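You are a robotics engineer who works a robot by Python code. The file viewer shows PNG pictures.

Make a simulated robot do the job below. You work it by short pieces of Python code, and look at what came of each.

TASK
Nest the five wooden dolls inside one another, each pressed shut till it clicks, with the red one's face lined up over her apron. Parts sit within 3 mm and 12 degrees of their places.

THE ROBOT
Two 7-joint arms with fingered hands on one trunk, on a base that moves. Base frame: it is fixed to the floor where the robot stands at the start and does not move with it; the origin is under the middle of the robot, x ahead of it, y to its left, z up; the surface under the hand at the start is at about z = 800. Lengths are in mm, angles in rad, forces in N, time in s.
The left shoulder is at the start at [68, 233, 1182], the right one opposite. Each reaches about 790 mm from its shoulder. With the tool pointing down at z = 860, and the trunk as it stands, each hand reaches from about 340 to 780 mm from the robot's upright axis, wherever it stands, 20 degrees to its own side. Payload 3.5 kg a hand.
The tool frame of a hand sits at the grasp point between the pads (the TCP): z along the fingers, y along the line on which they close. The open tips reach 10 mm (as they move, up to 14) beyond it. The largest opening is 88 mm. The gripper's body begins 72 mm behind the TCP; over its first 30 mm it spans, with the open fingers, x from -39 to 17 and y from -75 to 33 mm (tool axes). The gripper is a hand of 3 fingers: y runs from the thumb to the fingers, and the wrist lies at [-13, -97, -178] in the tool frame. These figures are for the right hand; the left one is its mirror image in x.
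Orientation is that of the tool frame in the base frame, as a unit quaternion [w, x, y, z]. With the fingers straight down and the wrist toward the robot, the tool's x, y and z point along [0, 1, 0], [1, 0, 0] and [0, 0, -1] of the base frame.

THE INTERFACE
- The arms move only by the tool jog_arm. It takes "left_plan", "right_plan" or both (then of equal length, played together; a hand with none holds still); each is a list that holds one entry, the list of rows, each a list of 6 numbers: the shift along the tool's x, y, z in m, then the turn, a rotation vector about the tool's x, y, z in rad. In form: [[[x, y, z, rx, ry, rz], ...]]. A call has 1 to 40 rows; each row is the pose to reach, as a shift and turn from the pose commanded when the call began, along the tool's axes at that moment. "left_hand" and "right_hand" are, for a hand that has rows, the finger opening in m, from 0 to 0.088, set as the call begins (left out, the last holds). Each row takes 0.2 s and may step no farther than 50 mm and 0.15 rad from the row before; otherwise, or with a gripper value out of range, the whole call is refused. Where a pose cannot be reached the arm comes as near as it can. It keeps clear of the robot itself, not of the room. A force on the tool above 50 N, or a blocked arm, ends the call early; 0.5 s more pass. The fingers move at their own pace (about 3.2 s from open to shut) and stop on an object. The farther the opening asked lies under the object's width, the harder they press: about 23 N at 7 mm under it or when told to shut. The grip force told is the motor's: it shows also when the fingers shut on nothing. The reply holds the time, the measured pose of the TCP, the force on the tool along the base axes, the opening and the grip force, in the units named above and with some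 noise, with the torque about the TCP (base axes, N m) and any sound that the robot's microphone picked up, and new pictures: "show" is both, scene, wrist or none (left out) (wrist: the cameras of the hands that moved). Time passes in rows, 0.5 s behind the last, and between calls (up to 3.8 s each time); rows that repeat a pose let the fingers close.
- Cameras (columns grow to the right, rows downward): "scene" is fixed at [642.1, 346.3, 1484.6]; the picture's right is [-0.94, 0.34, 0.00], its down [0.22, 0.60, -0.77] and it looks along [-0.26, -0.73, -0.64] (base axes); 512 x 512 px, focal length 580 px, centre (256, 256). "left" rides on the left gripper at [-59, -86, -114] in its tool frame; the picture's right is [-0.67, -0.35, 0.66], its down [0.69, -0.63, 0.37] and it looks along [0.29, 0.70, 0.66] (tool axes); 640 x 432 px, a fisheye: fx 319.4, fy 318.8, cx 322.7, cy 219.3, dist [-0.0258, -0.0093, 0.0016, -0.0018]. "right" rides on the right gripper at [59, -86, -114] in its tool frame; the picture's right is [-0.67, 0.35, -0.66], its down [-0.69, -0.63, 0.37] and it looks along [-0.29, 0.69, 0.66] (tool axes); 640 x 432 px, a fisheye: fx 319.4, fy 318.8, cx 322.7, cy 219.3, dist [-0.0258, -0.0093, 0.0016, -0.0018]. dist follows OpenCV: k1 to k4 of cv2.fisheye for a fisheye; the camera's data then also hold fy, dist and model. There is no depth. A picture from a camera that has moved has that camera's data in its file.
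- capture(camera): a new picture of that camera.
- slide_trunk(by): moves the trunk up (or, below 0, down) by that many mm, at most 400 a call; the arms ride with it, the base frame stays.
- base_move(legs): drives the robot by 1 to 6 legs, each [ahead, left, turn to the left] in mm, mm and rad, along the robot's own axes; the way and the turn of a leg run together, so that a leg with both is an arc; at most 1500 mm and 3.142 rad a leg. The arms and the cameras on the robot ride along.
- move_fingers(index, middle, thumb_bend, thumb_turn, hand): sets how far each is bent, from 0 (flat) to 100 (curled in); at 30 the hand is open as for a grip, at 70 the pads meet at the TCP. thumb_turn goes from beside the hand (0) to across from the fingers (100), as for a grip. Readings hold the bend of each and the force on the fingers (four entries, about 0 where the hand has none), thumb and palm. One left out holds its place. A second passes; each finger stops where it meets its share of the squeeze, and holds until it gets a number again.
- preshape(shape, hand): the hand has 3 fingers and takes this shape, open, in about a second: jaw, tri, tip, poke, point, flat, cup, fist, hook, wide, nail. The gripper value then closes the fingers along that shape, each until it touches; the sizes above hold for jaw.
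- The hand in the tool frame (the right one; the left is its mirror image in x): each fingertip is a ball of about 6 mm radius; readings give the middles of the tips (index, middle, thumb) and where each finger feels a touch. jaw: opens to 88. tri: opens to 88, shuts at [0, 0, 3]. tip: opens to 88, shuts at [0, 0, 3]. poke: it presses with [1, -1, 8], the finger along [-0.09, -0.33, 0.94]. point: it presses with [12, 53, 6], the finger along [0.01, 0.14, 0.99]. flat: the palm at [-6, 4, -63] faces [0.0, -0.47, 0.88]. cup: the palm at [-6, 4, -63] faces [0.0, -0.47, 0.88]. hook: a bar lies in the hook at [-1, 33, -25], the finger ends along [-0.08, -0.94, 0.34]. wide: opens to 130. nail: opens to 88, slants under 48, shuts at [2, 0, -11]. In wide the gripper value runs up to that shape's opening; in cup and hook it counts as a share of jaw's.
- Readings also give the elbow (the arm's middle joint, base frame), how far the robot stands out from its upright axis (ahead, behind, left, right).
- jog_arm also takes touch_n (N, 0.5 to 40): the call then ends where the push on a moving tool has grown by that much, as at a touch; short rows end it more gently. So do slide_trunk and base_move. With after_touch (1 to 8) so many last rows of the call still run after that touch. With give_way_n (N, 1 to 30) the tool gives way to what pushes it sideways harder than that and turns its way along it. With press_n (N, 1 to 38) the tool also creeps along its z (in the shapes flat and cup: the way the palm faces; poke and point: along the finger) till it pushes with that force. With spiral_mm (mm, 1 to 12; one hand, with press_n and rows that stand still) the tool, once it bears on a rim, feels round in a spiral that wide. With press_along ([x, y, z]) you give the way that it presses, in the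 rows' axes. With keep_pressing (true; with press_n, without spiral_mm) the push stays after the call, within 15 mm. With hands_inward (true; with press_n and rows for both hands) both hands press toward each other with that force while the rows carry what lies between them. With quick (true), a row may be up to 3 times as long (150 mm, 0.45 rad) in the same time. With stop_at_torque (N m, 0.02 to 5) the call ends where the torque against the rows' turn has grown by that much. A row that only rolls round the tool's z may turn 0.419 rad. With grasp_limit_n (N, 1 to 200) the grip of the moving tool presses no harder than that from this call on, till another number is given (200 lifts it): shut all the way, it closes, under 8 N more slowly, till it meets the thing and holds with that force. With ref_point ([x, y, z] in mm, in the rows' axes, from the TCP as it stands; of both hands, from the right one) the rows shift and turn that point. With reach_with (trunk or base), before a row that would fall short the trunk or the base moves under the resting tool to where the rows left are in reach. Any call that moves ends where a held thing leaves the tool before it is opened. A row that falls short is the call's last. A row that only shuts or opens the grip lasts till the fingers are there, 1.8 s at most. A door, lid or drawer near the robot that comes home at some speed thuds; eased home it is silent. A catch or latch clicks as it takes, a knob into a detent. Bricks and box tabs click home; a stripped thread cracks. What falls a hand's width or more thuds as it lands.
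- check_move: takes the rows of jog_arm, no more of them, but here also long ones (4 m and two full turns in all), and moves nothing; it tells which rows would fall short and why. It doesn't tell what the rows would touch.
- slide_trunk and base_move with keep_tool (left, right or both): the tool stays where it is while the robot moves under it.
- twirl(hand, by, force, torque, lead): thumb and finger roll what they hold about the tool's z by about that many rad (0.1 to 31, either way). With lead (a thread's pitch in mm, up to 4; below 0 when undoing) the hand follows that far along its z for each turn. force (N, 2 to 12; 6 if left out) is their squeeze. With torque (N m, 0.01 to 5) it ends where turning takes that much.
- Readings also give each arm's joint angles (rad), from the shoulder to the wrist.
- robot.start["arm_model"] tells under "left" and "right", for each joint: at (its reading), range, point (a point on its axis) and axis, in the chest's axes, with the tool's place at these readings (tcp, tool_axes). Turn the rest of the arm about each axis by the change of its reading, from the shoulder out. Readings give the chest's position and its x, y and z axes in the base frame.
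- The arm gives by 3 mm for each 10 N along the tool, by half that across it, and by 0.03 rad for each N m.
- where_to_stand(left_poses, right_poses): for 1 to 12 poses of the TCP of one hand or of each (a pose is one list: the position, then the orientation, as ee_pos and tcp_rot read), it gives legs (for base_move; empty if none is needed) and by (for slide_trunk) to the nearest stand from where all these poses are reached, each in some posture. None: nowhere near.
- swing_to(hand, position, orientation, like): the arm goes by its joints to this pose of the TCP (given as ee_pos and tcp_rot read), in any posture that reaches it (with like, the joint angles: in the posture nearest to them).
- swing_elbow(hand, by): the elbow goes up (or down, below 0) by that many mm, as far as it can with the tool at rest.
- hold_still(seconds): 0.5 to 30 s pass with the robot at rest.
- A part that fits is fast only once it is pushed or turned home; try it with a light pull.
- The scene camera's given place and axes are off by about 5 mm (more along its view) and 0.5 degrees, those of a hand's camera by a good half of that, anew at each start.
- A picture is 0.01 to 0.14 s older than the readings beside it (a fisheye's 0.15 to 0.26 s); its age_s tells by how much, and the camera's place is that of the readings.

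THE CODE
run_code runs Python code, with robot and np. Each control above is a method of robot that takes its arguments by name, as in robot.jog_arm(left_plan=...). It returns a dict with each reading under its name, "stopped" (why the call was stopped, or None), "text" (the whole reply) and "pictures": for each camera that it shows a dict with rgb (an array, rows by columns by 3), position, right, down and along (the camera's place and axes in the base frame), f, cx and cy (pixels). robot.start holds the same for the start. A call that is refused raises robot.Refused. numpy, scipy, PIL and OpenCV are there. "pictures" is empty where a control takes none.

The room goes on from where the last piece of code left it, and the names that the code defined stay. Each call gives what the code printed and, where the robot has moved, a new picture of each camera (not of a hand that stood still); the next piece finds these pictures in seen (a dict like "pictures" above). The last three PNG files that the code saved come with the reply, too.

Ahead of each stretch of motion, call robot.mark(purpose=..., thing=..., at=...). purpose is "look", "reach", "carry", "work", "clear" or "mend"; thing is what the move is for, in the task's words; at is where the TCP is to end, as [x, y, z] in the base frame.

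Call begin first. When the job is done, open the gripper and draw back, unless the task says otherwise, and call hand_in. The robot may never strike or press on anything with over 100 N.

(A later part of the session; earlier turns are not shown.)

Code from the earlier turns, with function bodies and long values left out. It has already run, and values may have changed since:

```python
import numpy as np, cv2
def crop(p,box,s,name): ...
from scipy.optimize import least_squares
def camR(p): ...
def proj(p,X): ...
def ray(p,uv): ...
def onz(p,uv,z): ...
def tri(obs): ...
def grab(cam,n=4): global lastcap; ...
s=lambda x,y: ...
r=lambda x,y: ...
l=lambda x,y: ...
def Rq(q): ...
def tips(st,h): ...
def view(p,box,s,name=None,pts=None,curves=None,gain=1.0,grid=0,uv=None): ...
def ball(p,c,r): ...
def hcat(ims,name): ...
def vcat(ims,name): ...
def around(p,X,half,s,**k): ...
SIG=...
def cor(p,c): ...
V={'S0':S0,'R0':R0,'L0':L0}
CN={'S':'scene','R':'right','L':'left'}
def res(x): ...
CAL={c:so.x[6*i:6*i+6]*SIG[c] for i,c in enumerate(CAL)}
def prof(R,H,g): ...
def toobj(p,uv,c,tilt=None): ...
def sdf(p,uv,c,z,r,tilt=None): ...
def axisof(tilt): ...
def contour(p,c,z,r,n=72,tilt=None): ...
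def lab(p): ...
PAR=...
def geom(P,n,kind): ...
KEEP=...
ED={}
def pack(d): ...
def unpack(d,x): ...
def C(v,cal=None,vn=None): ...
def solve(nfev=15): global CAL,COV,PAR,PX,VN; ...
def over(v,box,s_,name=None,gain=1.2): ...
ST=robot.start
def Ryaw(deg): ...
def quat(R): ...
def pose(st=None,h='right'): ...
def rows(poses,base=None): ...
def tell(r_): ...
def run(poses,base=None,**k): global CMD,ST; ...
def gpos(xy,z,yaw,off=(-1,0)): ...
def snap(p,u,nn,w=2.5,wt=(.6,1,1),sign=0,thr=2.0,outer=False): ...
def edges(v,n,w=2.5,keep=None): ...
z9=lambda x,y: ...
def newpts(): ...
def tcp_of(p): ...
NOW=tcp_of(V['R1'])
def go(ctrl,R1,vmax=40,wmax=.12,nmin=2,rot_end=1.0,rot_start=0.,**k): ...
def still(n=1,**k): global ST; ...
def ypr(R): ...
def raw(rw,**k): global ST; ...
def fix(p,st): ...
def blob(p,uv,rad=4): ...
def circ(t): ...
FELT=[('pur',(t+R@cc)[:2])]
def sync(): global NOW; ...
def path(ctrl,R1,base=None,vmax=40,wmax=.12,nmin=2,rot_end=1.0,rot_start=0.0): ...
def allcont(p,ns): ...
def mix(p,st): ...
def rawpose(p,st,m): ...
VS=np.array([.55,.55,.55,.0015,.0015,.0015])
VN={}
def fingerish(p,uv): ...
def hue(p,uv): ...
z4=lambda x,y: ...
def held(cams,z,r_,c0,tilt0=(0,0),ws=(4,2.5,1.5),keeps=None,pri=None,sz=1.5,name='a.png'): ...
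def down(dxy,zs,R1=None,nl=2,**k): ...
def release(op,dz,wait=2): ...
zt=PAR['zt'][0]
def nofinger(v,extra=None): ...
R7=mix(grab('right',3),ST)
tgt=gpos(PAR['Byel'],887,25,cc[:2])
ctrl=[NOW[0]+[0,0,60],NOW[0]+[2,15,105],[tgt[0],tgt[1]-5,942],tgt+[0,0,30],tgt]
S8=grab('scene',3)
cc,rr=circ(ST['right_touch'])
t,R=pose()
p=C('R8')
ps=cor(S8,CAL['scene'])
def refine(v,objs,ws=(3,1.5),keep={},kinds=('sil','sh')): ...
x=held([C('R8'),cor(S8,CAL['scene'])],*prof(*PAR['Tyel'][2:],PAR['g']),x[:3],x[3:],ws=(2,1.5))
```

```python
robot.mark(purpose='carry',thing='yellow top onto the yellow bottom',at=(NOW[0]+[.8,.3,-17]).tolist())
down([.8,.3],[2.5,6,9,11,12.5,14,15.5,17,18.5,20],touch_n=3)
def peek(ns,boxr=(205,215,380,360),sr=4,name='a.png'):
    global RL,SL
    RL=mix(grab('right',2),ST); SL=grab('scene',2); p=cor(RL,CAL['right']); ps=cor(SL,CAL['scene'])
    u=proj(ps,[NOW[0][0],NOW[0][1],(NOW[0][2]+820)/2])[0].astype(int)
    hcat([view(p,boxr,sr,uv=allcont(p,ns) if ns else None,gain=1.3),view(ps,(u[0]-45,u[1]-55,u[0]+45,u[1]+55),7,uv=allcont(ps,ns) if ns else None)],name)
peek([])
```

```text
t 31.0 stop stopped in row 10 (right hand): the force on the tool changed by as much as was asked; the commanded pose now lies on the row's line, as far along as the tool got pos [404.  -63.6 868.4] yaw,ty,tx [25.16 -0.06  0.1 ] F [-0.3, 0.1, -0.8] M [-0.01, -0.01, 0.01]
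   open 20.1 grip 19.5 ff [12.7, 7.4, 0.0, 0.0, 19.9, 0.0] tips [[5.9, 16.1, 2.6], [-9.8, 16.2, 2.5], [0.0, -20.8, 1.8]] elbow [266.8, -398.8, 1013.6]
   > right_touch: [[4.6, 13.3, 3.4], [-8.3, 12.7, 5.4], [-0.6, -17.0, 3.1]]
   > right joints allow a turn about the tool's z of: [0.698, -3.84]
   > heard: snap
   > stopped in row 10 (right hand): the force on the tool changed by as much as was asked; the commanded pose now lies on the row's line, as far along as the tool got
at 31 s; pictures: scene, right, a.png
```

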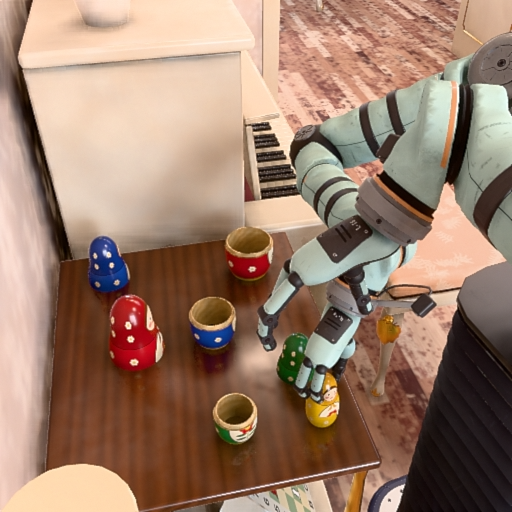

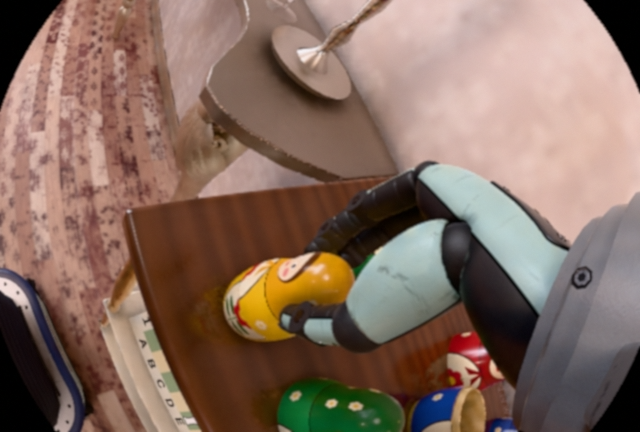

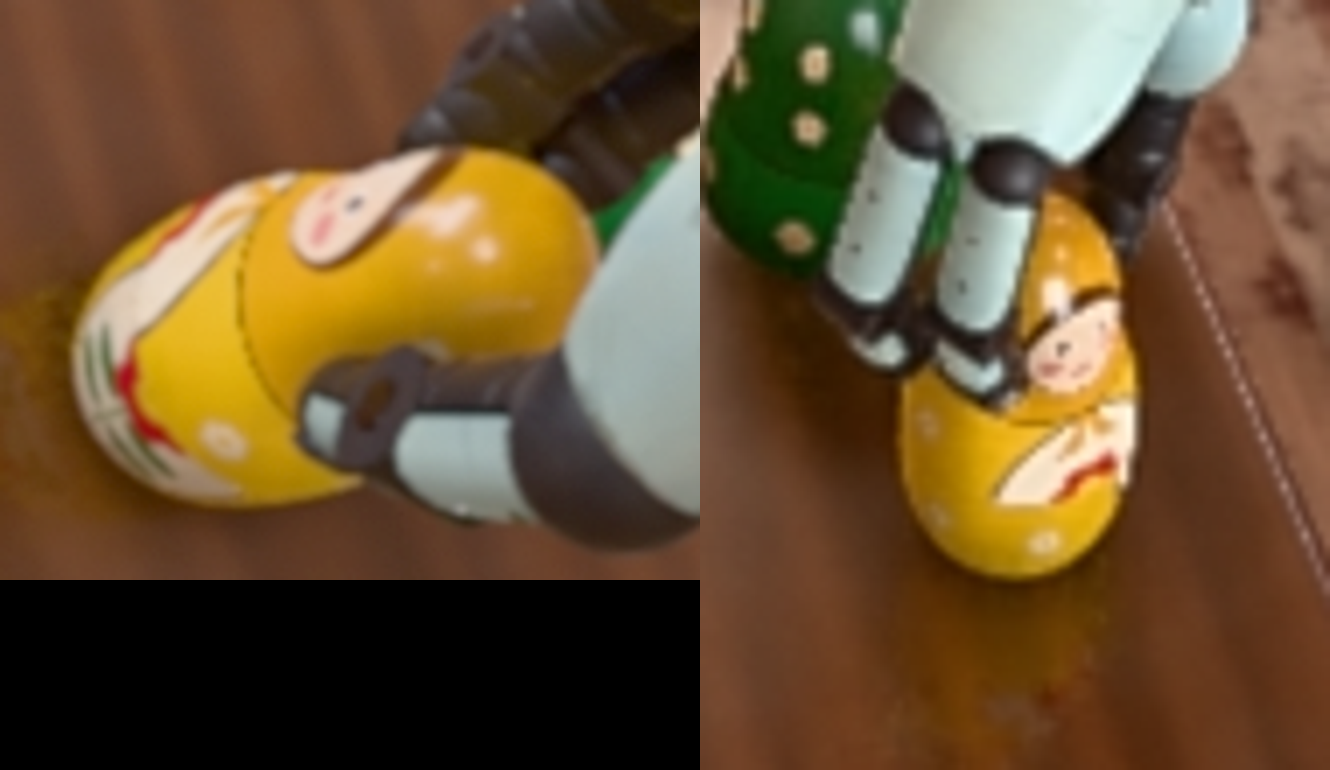

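```python
robot.mark(purpose='work',thing='yellow doll: light pull to check the fit',at=(NOW[0]+[0,0,14]).tolist())
down([0,0],[-3,-9,-13,-14])
peek(['Byel'])
```

```text
t 32.1 stop None pos [404.9 -64.3 881.5] yaw,ty,tx [25.16 -0.06  0.1 ] F [-0.3, 0.0, 0.5] M [-0.01, 0.02, -0.02]
   open 20.1 grip 19.2 ff [12.7, 7.4, 0.1, 0.0, 19.8, 0.0] tips [[5.9, 16.1, 2.6], [-9.8, 16.2, 2.5], [0.0, -20.8, 1.8]] elbow [273.0, -398.6, 1022.0]
   > right_touch: [[4.0, 13.2, 3.5], [-8.0, 13.2, 4.6], [-0.3, -17.6, 2.8]]
   > right joints allow a turn about the tool's z of: [0.698, -3.491]
at 32 s; pictures: scene, right, a.png
```

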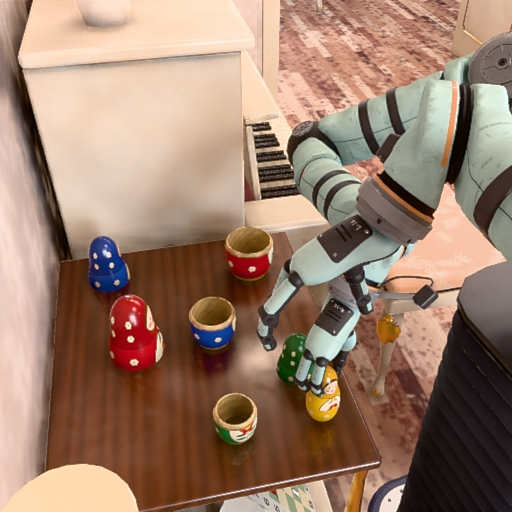

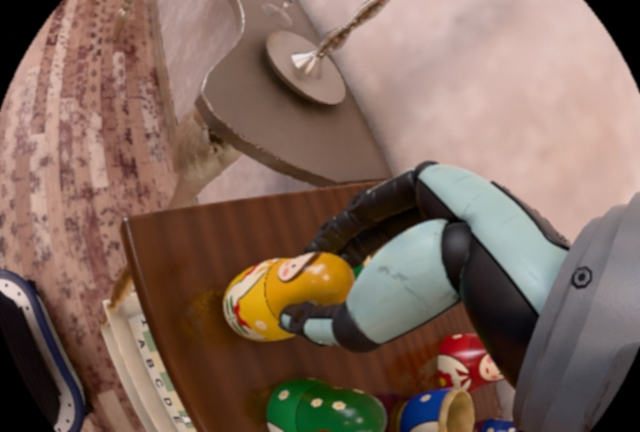

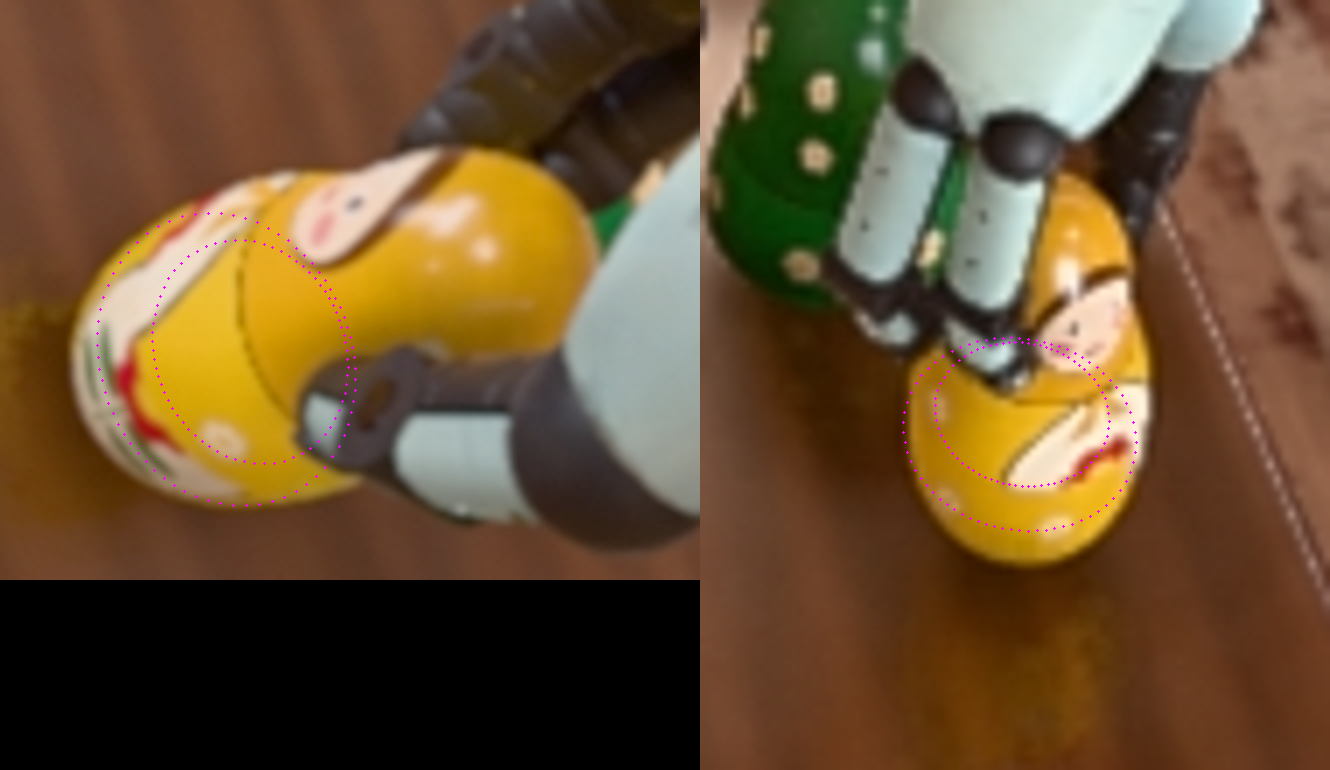

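```python
def whole(n):
    R_,H=PAR['T'+n][2:]; hb=PAR['B'+n][3]-PAR['lip'][1]; z,r_=prof(R_,H,PAR['g'])
    tb=np.linspace(0,1,24,endpoint=False); return np.r_[(tb-1)*hb,z],np.r_[R_*(1-.26*(1-tb)**2.2),r_]
tgt=gpos(PAR['Bgreen'],924,25,(-1.9,-2.6))
robot.mark(purpose='carry',thing='yellow doll into the green bottom',at=tgt.tolist())
go([NOW[0]+[5,0,55],tgt+[0,0,22],tgt],25,vmax=34)
V['R9']=mix(grab('right',3),ST); S9=grab('scene',3)
E=refine('R9',['Bgreen'],keep={'Bgreen':lambda e:e[:,0]<226},kinds=('sh','in'))
cc,rr=circ(ST['right_touch']); t,R=pose(); print(cc,t+R@cc)
x=held([C('R9'),cor(S9,CAL['scene'])],*whole('yel'),t+R@[-1.9,-2.6,35])
print(PAR['Bgreen'][:2]-x[:2])
p=C('R9'); ps=cor(S9,CAL['scene'])
hcat([view(p,(185,235,340,370),5,uv=allcont(p,['Bgreen']),gain=1.3),view(ps,(200,345,270,450),8,uv=allcont(ps,['Bgreen']))],'b.png')
```

```text
rows 10 to [520.63 -84.68 924.  ]
t 34.3 stop None pos [520.4 -84.1 925.2] yaw,ty,tx [25.16 -0.12  0.19] F [0.1, 0.4, -0.5] M [0.03, 0.0, -0.01]
   open 20.0 grip 20.3 ff [12.7, 7.8, 0.0, 0.0, 19.9, 0.0] tips [[5.9, 16.1, 2.6], [-10.8, 14.3, 3.5], [0.0, -20.8, 1.8]] elbow [300.7, -388.1, 1057.0]
   > right_touch: [[4.6, 12.8, 2.4], [-8.0, 13.1, 5.0], [-0.5, -16.7, 3.0]]
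   > right joints allow a turn about the tool's z of: [1.047, -2.443]
view shift [ 0.14 -0.79  0.33 -0.49 -0.12 -0.1 ] [0.3  0.36 0.09] {('Bgreen', 'in'): (26, np.float64(0.12)), ('Bgreen', 'sh'): (27, np.float64(0.27))}
[-2.04 -1.24  3.47] [520.15 -86.46 921.72]
base [517.73 -85.58 890.45] tilt deg [1.08 0.95] sd [0.15 0.1  0.26 0.33 0.36] [87, 97]
[ 1.35 -1.92]
at 34 s; pictures: scene, right, a.png, b.png
```

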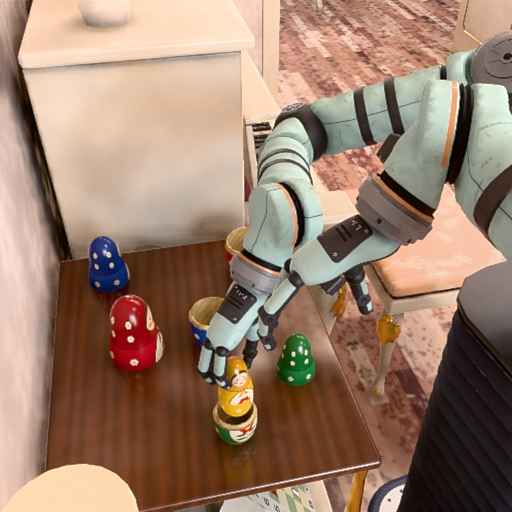

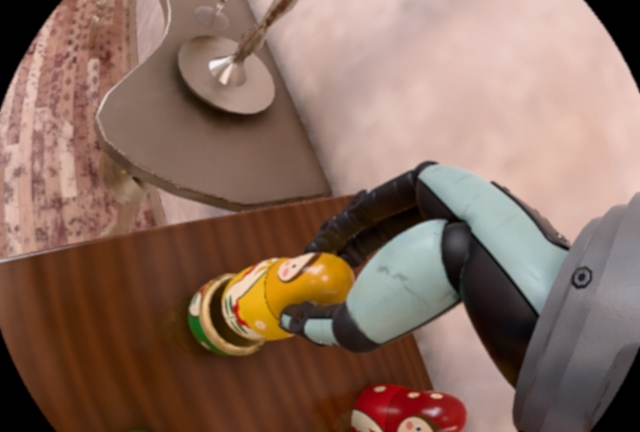

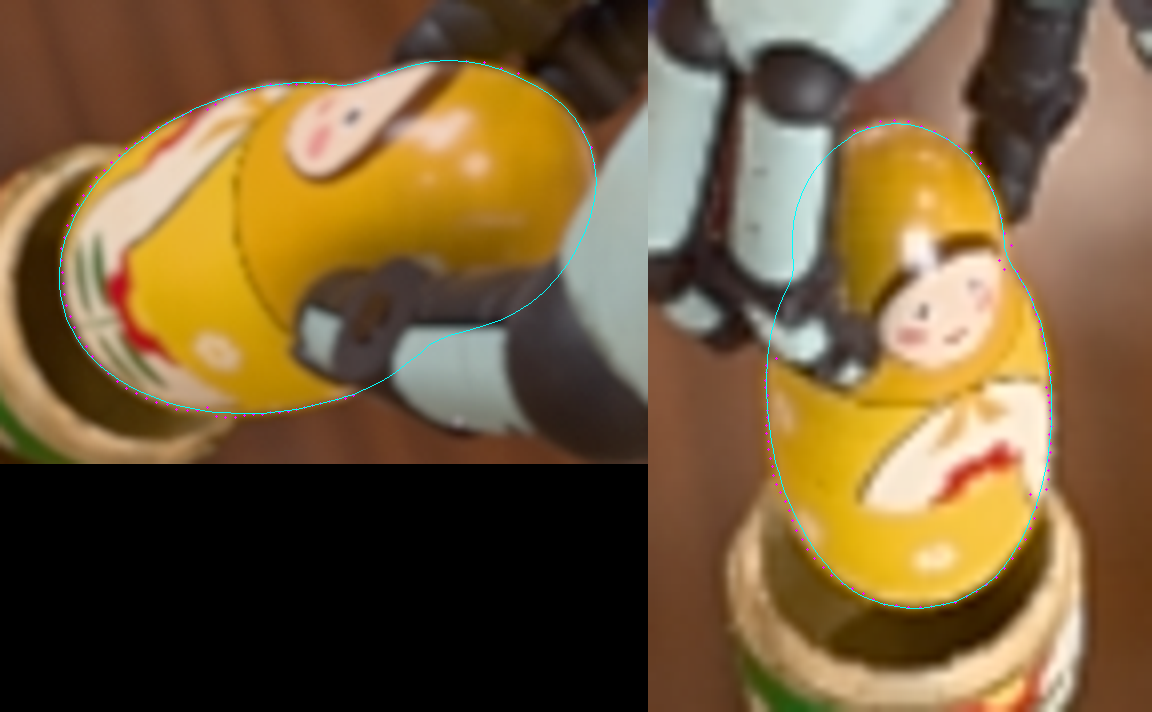

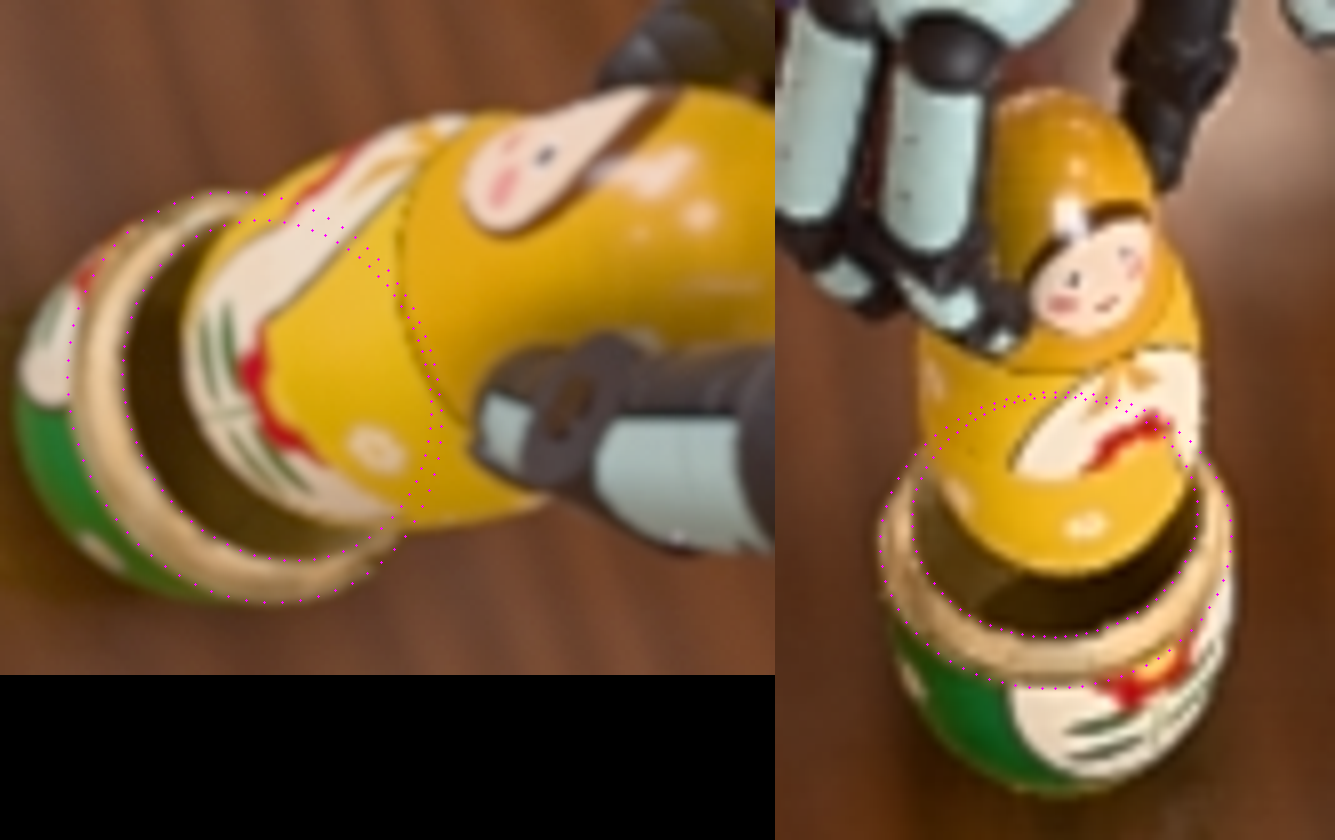

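```python
def zs_to(d,over=3.5):
    z=[3.]
    while z[-1]<d-11.5: z.append(z[-1]+5)
    while z[-1]<d-5: z.append(z[-1]+3)
    while z[-1]<d+over: z.append(z[-1]+1.4)
    return z
robot.mark(purpose='carry',thing='yellow doll into the green bottom',at=(NOW[0]+[1.3,-1.9,-53]).tolist())
down([1.3,-1.9],zs_to(53),touch_n=2.5)
peek(['Bgreen'])
```

```text
t 38.1 stop stopped in row 16 (right hand): the force on the tool changed by as much as was asked; the commanded pose now lies on the row's line, as far along as the tool got pos [522.3 -86.1 872.8] yaw,ty,tx [25.07 -0.06  0.1 ] F [0.6, 0.1, 1.2] M [0.0, 0.01, -0.03]
   open 20.0 grip 19.9 ff [12.7, 9.1, 0.1, 0.0, 20.7, 0.1] tips [[6.1, 16.4, 2.7], [-10.8, 14.3, 3.5], [0.0, -20.8, 1.8]] elbow [289.5, -383.2, 1029.6]
   > right_touch: [[3.8, 12.3, 3.8], [-8.1, 13.5, 5.4], [0.1, -18.2, 3.3]]
   > right joints allow a turn about the tool's z of: [1.222, -4.014]
   > stopped in row 16 (right hand): the force on the tool changed by as much as was asked; the commanded pose now lies on the row's line, as far along as the tool got
at 38 s; pictures: scene, right, a.png
```

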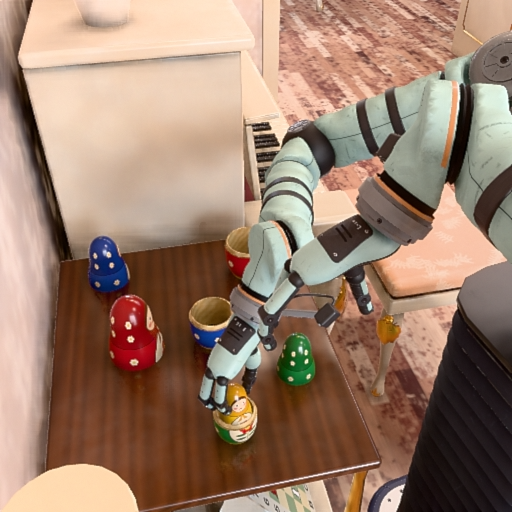

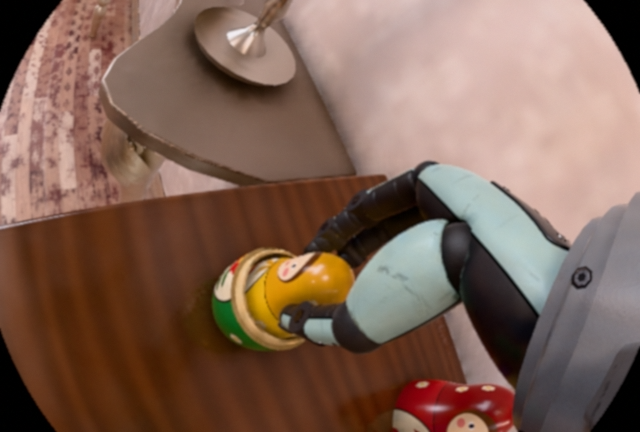

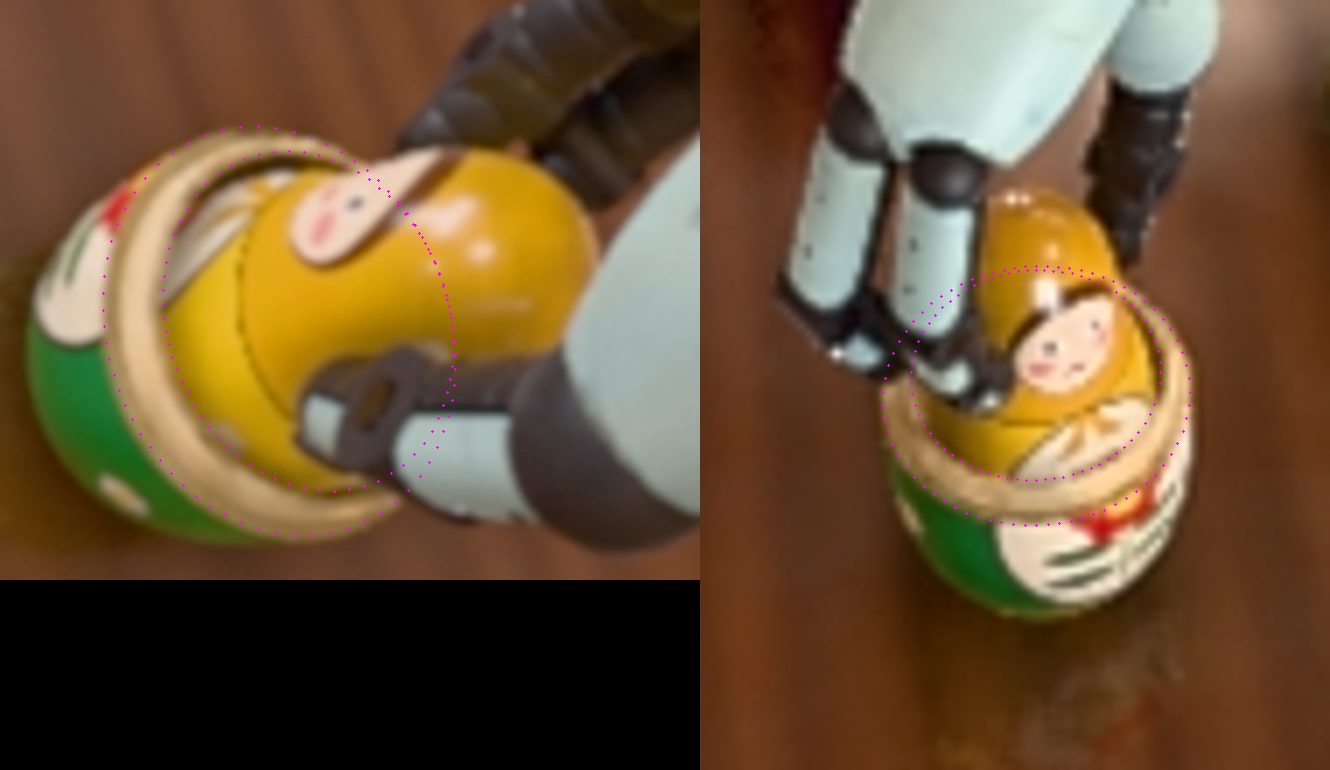

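```python
robot.mark(purpose='clear',thing='yellow doll',at=(NOW[0]+[0,0,42]).tolist())
release(.064,42,wait=3)
tgt=gpos(PAR['Tgreen'],zt+.53*PAR['Tgreen'][3]+3.2,22,(-1.2,-1.6))
robot.mark(purpose='reach',thing='green top',at=tgt.tolist())
go([NOW[0]+[-10,-6,14],[tgt[0],tgt[1],930],tgt+[0,0,45],tgt],22,vmax=36,rot_end=.75)
V['R10']=mix(grab('right',3),ST)
E=refine('R10',['Tgreen'],ws=(3.5,1.5),keep={'Tgreen':nofinger('R10')})
def intool(v,X):
    """a base point as the hand camera sees it, in the tool frame"""
    p=C(v); t,R=pose(); q=cor(fix(V[v],ST),CAL['right'])
    return R.T@(q['position']+camR(q).T@(camR(p)@(np.asarray(X)-p['position']))-t)
t,R=pose(); X=np.r_[PAR['Tgreen'][:2],t[2]-3]; print(R.T@(X-t),intool('R10',X))
peek(['Tgreen','Bgreen'])
```

```text
t 40.8 stop None pos [521.9 -86.9 915.2] yaw,ty,tx [25.07  0.1   0.06] F [0.1, 0.6, 0.2] M [-0.02, 0.0, 0.01]
   open 64.2 grip 0.2 ff [0.1, 0.0, 0.1, 0.0, 0.0, 0.1] tips [[4.9, 37.7, 2.9], [-10.2, 37.5, 3.9], [0.0, -39.0, 3.4]] elbow [297.4, -390.5, 1054.1]
   > right joints allow a turn about the tool's z of: [1.222, -2.618]
rows 12 to [ 403.27 -153.48  843.32]
t 43.2 stop None pos [ 404.2 -153.9  842. ] yaw,ty,tx [21.76 -0.06 -0.32] F [-0.5, -0.3, -0.1] M [0.0, 0.0, 0.02]
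   open 64.2 grip 0.1 ff [0.0, 0.0, 0.1, 0.0, 0.0, 0.0] tips [[4.9, 37.7, 2.9], [-10.2, 37.5, 3.9], [0.0, -39.0, 3.4]] elbow [201.4, -469.0, 1023.0]
   > right joints allow a turn about the tool's z of: [1.396, -5.061]
view shift [-0.45 -0.45 -0.14 -0.22  0.21 -0.1 ] [-0.12  0.34 -0.02] {('Tgreen', 'sil'): (37, np.float64(0.16))}
[-0.46 -2.3   3.01] [-1.24 -2.2   3.06]
at 43 s; pictures: scene, right, a.png
```

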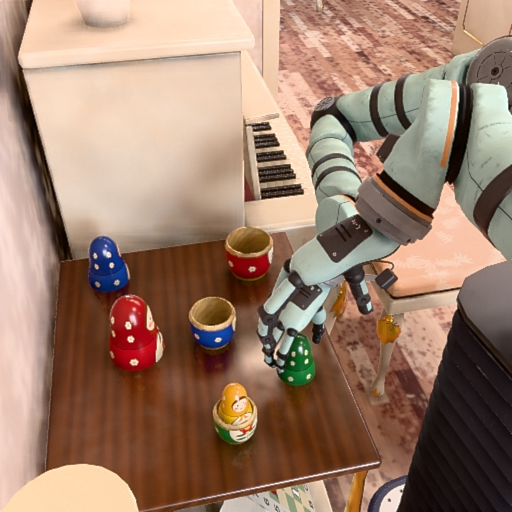

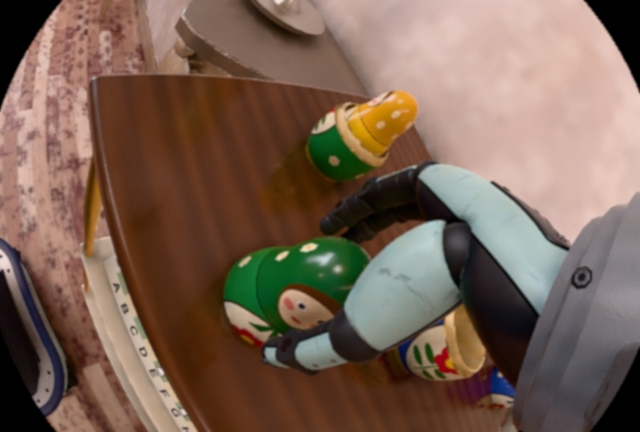

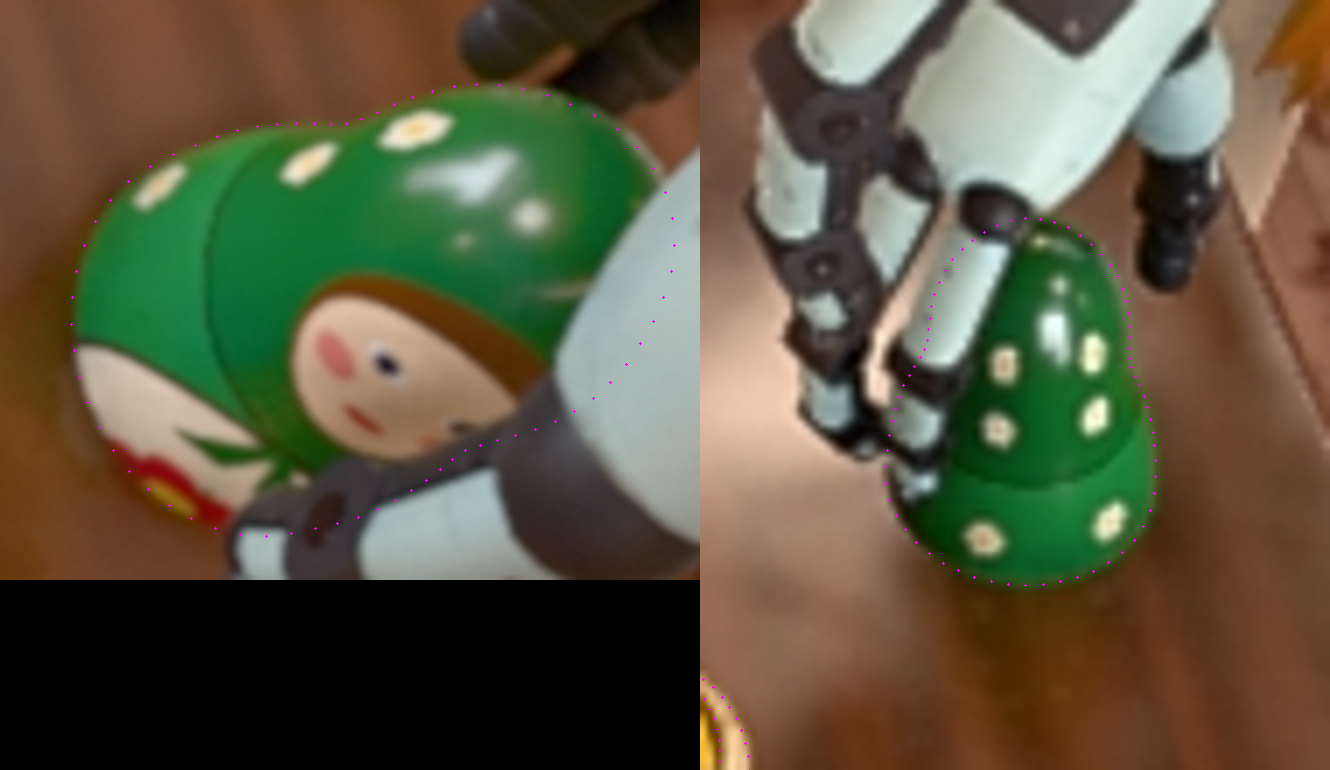

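```python
raw([[0,0,0,0,0,0]]*6,right_hand=0.0,grasp_limit_n=20)
def gripped():
    tc=ST.get('right_touch'); return tc is not None and all(a is not None and len(a)==3 for a in tc) and len(tc)==3 and ST['right_finger forces'][4]>8
assert gripped()
cc,rr=circ(ST['right_touch']); t,R=pose(); print(cc,rr,t+R@cc); hang=t[2]-zt
tgt=gpos(PAR['Bgreen'],zt+PAR['Bgreen'][3]+12+hang,25,(-1.6,-2.4))
ctrl=[NOW[0]+[0,0,50],NOW[0]+[25,14,116],[tgt[0],tgt[1],962],tgt+[0,0,42],tgt]
print(np.array([p for p,_ in path(ctrl,Ryaw(25),NOW,36)]).T)
robot.mark(purpose='carry',thing='green top onto the green bottom',at=tgt.tolist())
go(ctrl,25,vmax=36,rot_end=.7)
V['R11']=mix(grab('right',3),ST); S11=grab('scene',3)
E=refine('R11',['Bgreen','Tred'],keep={'Bgreen':lambda e:e[:,0]<232})
cc,rr=circ(ST['right_touch']); t,R=pose(); print(cc,t+R@cc)
x=held([C('R11'),cor(S11,CAL['scene'])],*prof(*PAR['Tgreen'][2:],PAR['g']),t+R@[-1.6,-2.4,hang])
print(PAR['Bgreen'][:2]-x[:2])
p=C('R11'); ps=cor(S11,CAL['scene'])
hcat([view(p,(185,235,340,370),5,uv=allcont(p,['Bgreen']),gain=1.3),view(ps,(200,345,270,450),8,uv=allcont(ps,['Bgreen']))],'b.png')
```

```text
t 46.0 stop None pos [ 404.2 -153.8  842.2] yaw,ty,tx [21.76 -0.06 -0.32] F [0.2, -0.4, -0.1] M [0.05, 0.02, 0.01]
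   open 31.2 grip 19.8 ff [10.8, 7.4, 0.0, 0.1, 18.4, 0.0] tips [[6.5, 20.7, 2.8], [-10.0, 21.1, 3.2], [0.3, -25.8, 1.8]] elbow [201.4, -469.0, 1023.0]
   > left_mean force: [-0.15, -0.04, 0.05]
   > right_mean force: [0.03, -0.02, 0.21]
   > right_touch: [[5.4, 18.2, 3.3], [-8.9, 17.9, 3.9], [-0.3, -22.3, 3.4]]
   > right joints allow a turn about the tool's z of: [1.396, -5.061]
[-1.34 -1.5   3.53] 20.82343157625894 [ 403.31 -155.62  838.68]
[[ 404.24  404.86  407.56  414.6   431.22  457.65  484.18  507.6   520.58  520.58  520.58  520.58  520.58  520.58  520.58  520.58]
 [-153.78 -153.43 -151.92 -147.97 -138.41 -122.73 -106.85  -92.82  -85.04  -85.04  -85.04  -85.04  -85.04  -85.04  -85.04  -85.04]
 [ 847.63  864.27  889.47  919.28  945.98  958.03  960.38  959.49  947.82  930.2   917.53  909.29  904.64  902.56  901.96  901.91]]
rows 16 to [520.58 -85.04 901.91]
t 49.3 stop None pos [518.1 -84.  902.6] yaw,ty,tx [24.91  0.1   0.47] F [0.6, 0.1, -0.8] M [0.03, -0.02, -0.03]
   open 30.8 grip 20.1 ff [11.4, 7.7, 0.0, 0.0, 18.0, 0.0] tips [[4.8, 21.0, 2.9], [-8.9, 20.7, 2.9], [0.9, -24.9, 2.4]] elbow [299.9, -384.0, 1049.2]
   > right_touch: [[3.7, 17.9, 2.8], [-8.8, 17.9, 3.6], [-0.2, -22.3, 2.8]]
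   > right joints allow a turn about the tool's z of: [1.222, -2.793]
view shift [ 0.38 -1.39  0.42 -0.48 -0.26 -0.18] [0.51 0.59 0.27] {('Bgreen', 'sh'): (21, np.float64(0.4)), ('Tred', 'sil'): (39, np.float64(0.26))}
[-2.55 -1.78  3.07] [517.55 -87.04 899.51]
base [517.51 -86.91 861.21] tilt deg [0.42 0.44] sd [0.24 0.16 0.31 0.37 0.66] [64, 70]
[ 1.57 -0.6 ]
at 49 s; pictures: scene, right, a.png, b.png
```

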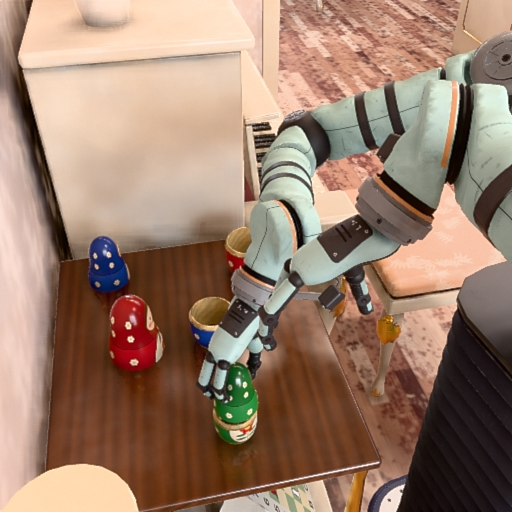

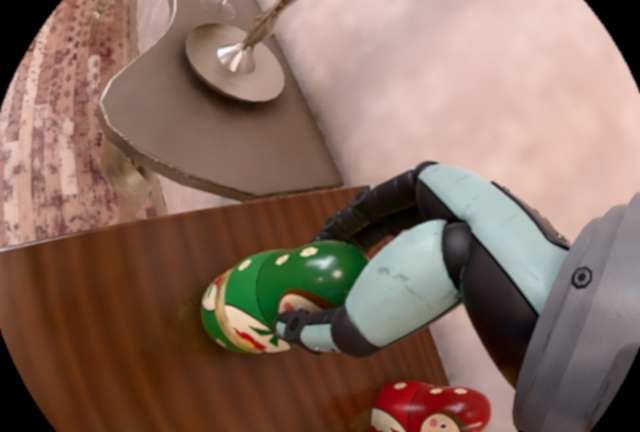

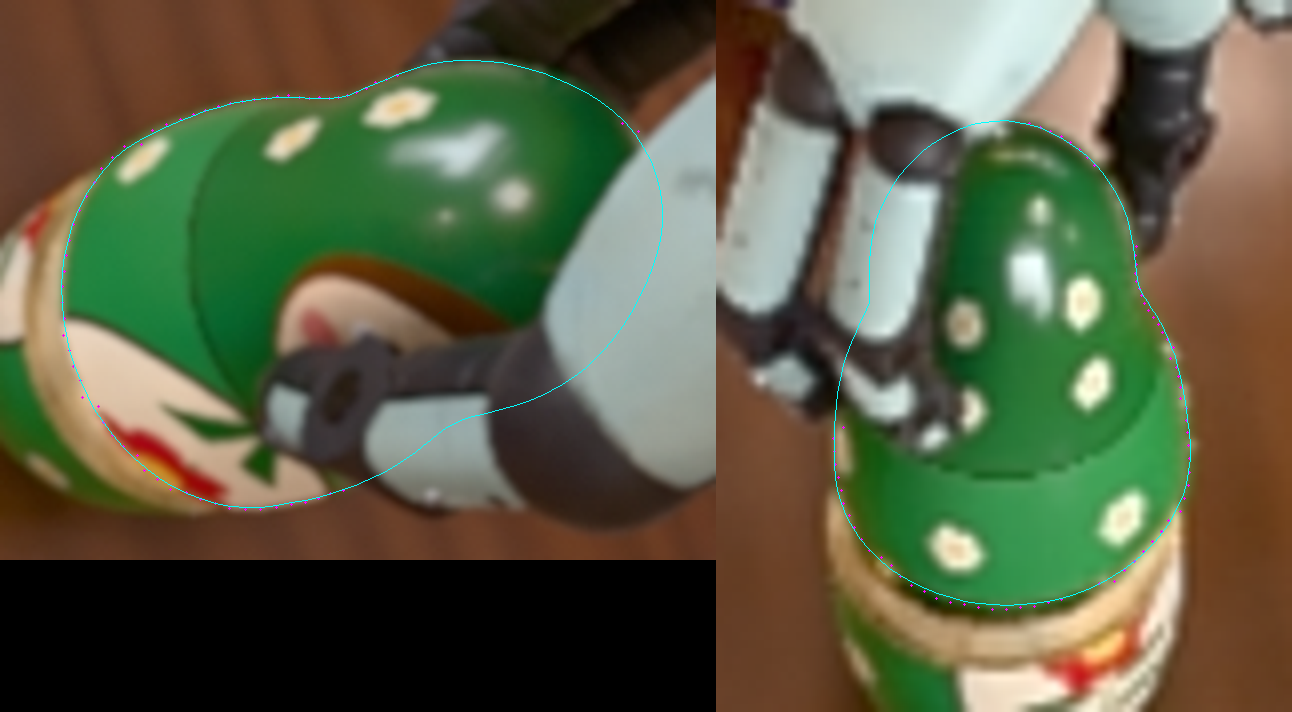

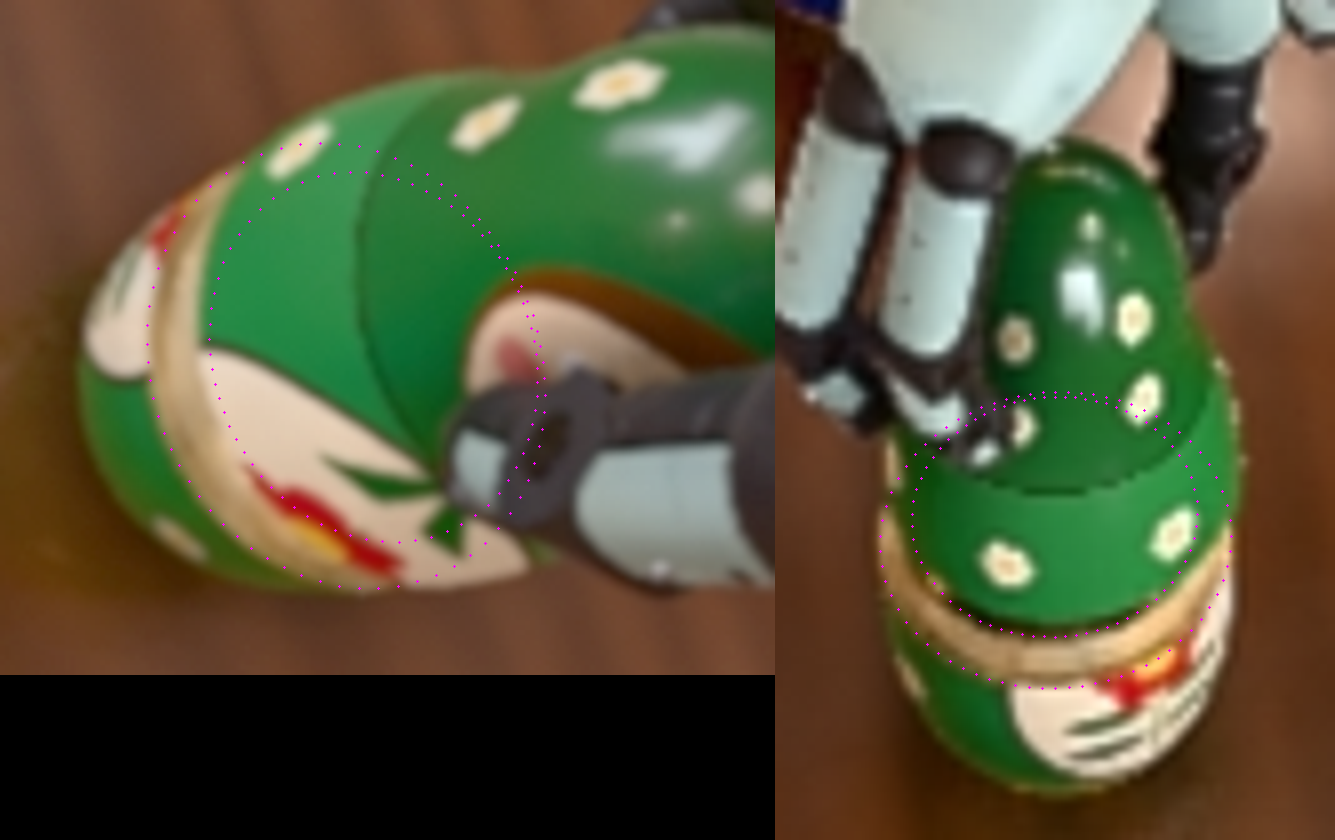

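```python
robot.mark(purpose='work',thing='green top: press shut till it clicks',at=(NOW[0]+[1.2,-.45,-18]).tolist())
down([1.2,-.45],[2.5,6.5,10,12,13.5,15,16.5,18,19.3,20.6,21.9,23],touch_n=5)
peek([])
```

```text
t 52.2 stop stopped in row 12 (right hand): the force on the tool changed by as much as was asked; the commanded pose now lies on the row's line, as far along as the tool got pos [520.5 -83.3 885. ] yaw,ty,tx [24.91  0.1   0.47] F [-0.5, 0.0, 2.6] M [0.01, 0.01, 0.01]
   open 30.8 grip 19.9 ff [11.6, 8.5, 0.0, 0.0, 18.8, 0.0] tips [[4.8, 21.0, 2.9], [-9.0, 21.8, 3.2], [0.2, -24.5, 1.8]] elbow [292.5, -385.2, 1039.1]
   > right_touch: [[4.2, 17.8, 3.7], [-9.6, 18.8, 4.1], [-1.2, -21.8, 2.5]]
   > right joints allow a turn about the tool's z of: [1.222, -3.665]
   > heard: snap
   > stopped in row 12 (right hand): the force on the tool changed by as much as was asked; the commanded pose now lies on the row's line, as far along as the tool got
at 52 s; pictures: scene, right, a.png
```

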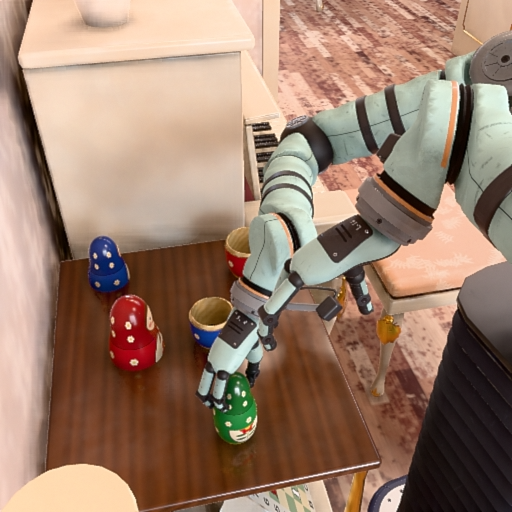

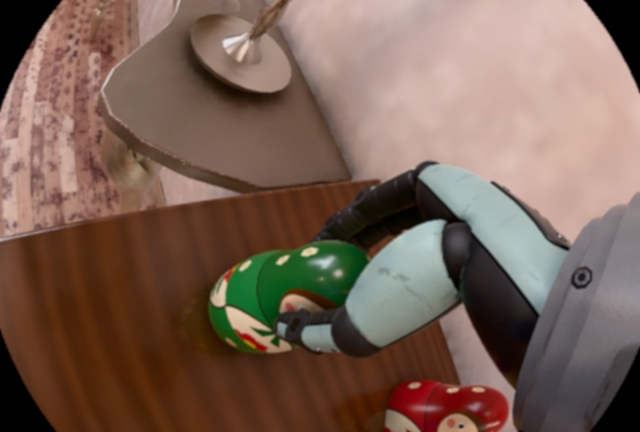

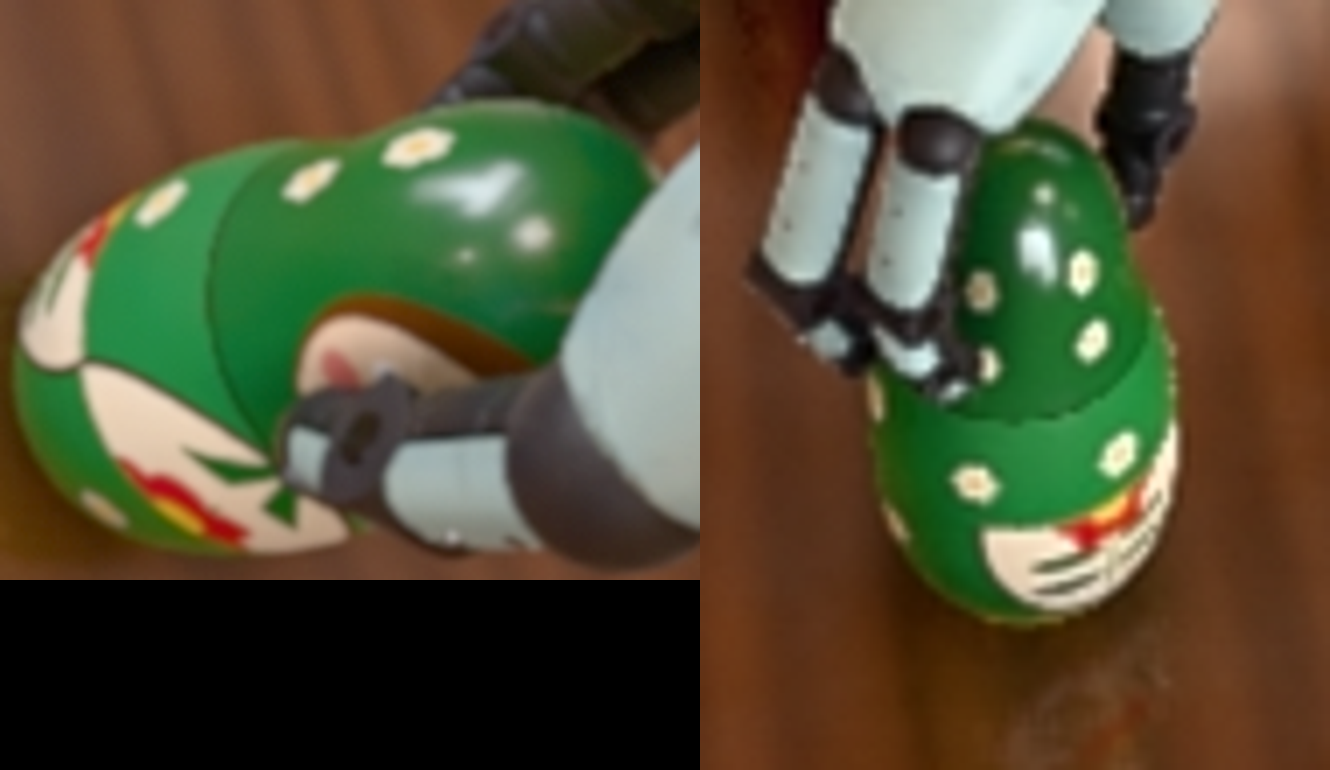

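```python
zseat=NOW[0][2]
robot.mark(purpose='work',thing='green doll: light pull to check the fit',at=(NOW[0]+[0,0,14]).tolist())
down([0,0],[-3,-9,-13,-14])
peek(['Bgreen'],boxr=(190,215,380,370))
```

```text
t 53.3 stop None pos [519.9 -85.3 897.6] yaw,ty,tx [24.91  0.1   0.47] F [1.1, -0.6, -0.1] M [0.01, -0.02, 0.01]
   open 30.8 grip 20.6 ff [11.4, 8.1, 0.0, 0.0, 18.2, 0.1] tips [[4.8, 21.0, 2.9], [-9.0, 21.8, 3.2], [0.2, -24.5, 1.8]] elbow [296.8, -387.3, 1041.9]
   > right_touch: [[3.8, 18.4, 2.6], [-9.1, 17.2, 4.0], [-1.5, -21.5, 3.0]]
   > right joints allow a turn about the tool's z of: [1.222, -3.491]
at 53 s; pictures: scene, right, a.png
```

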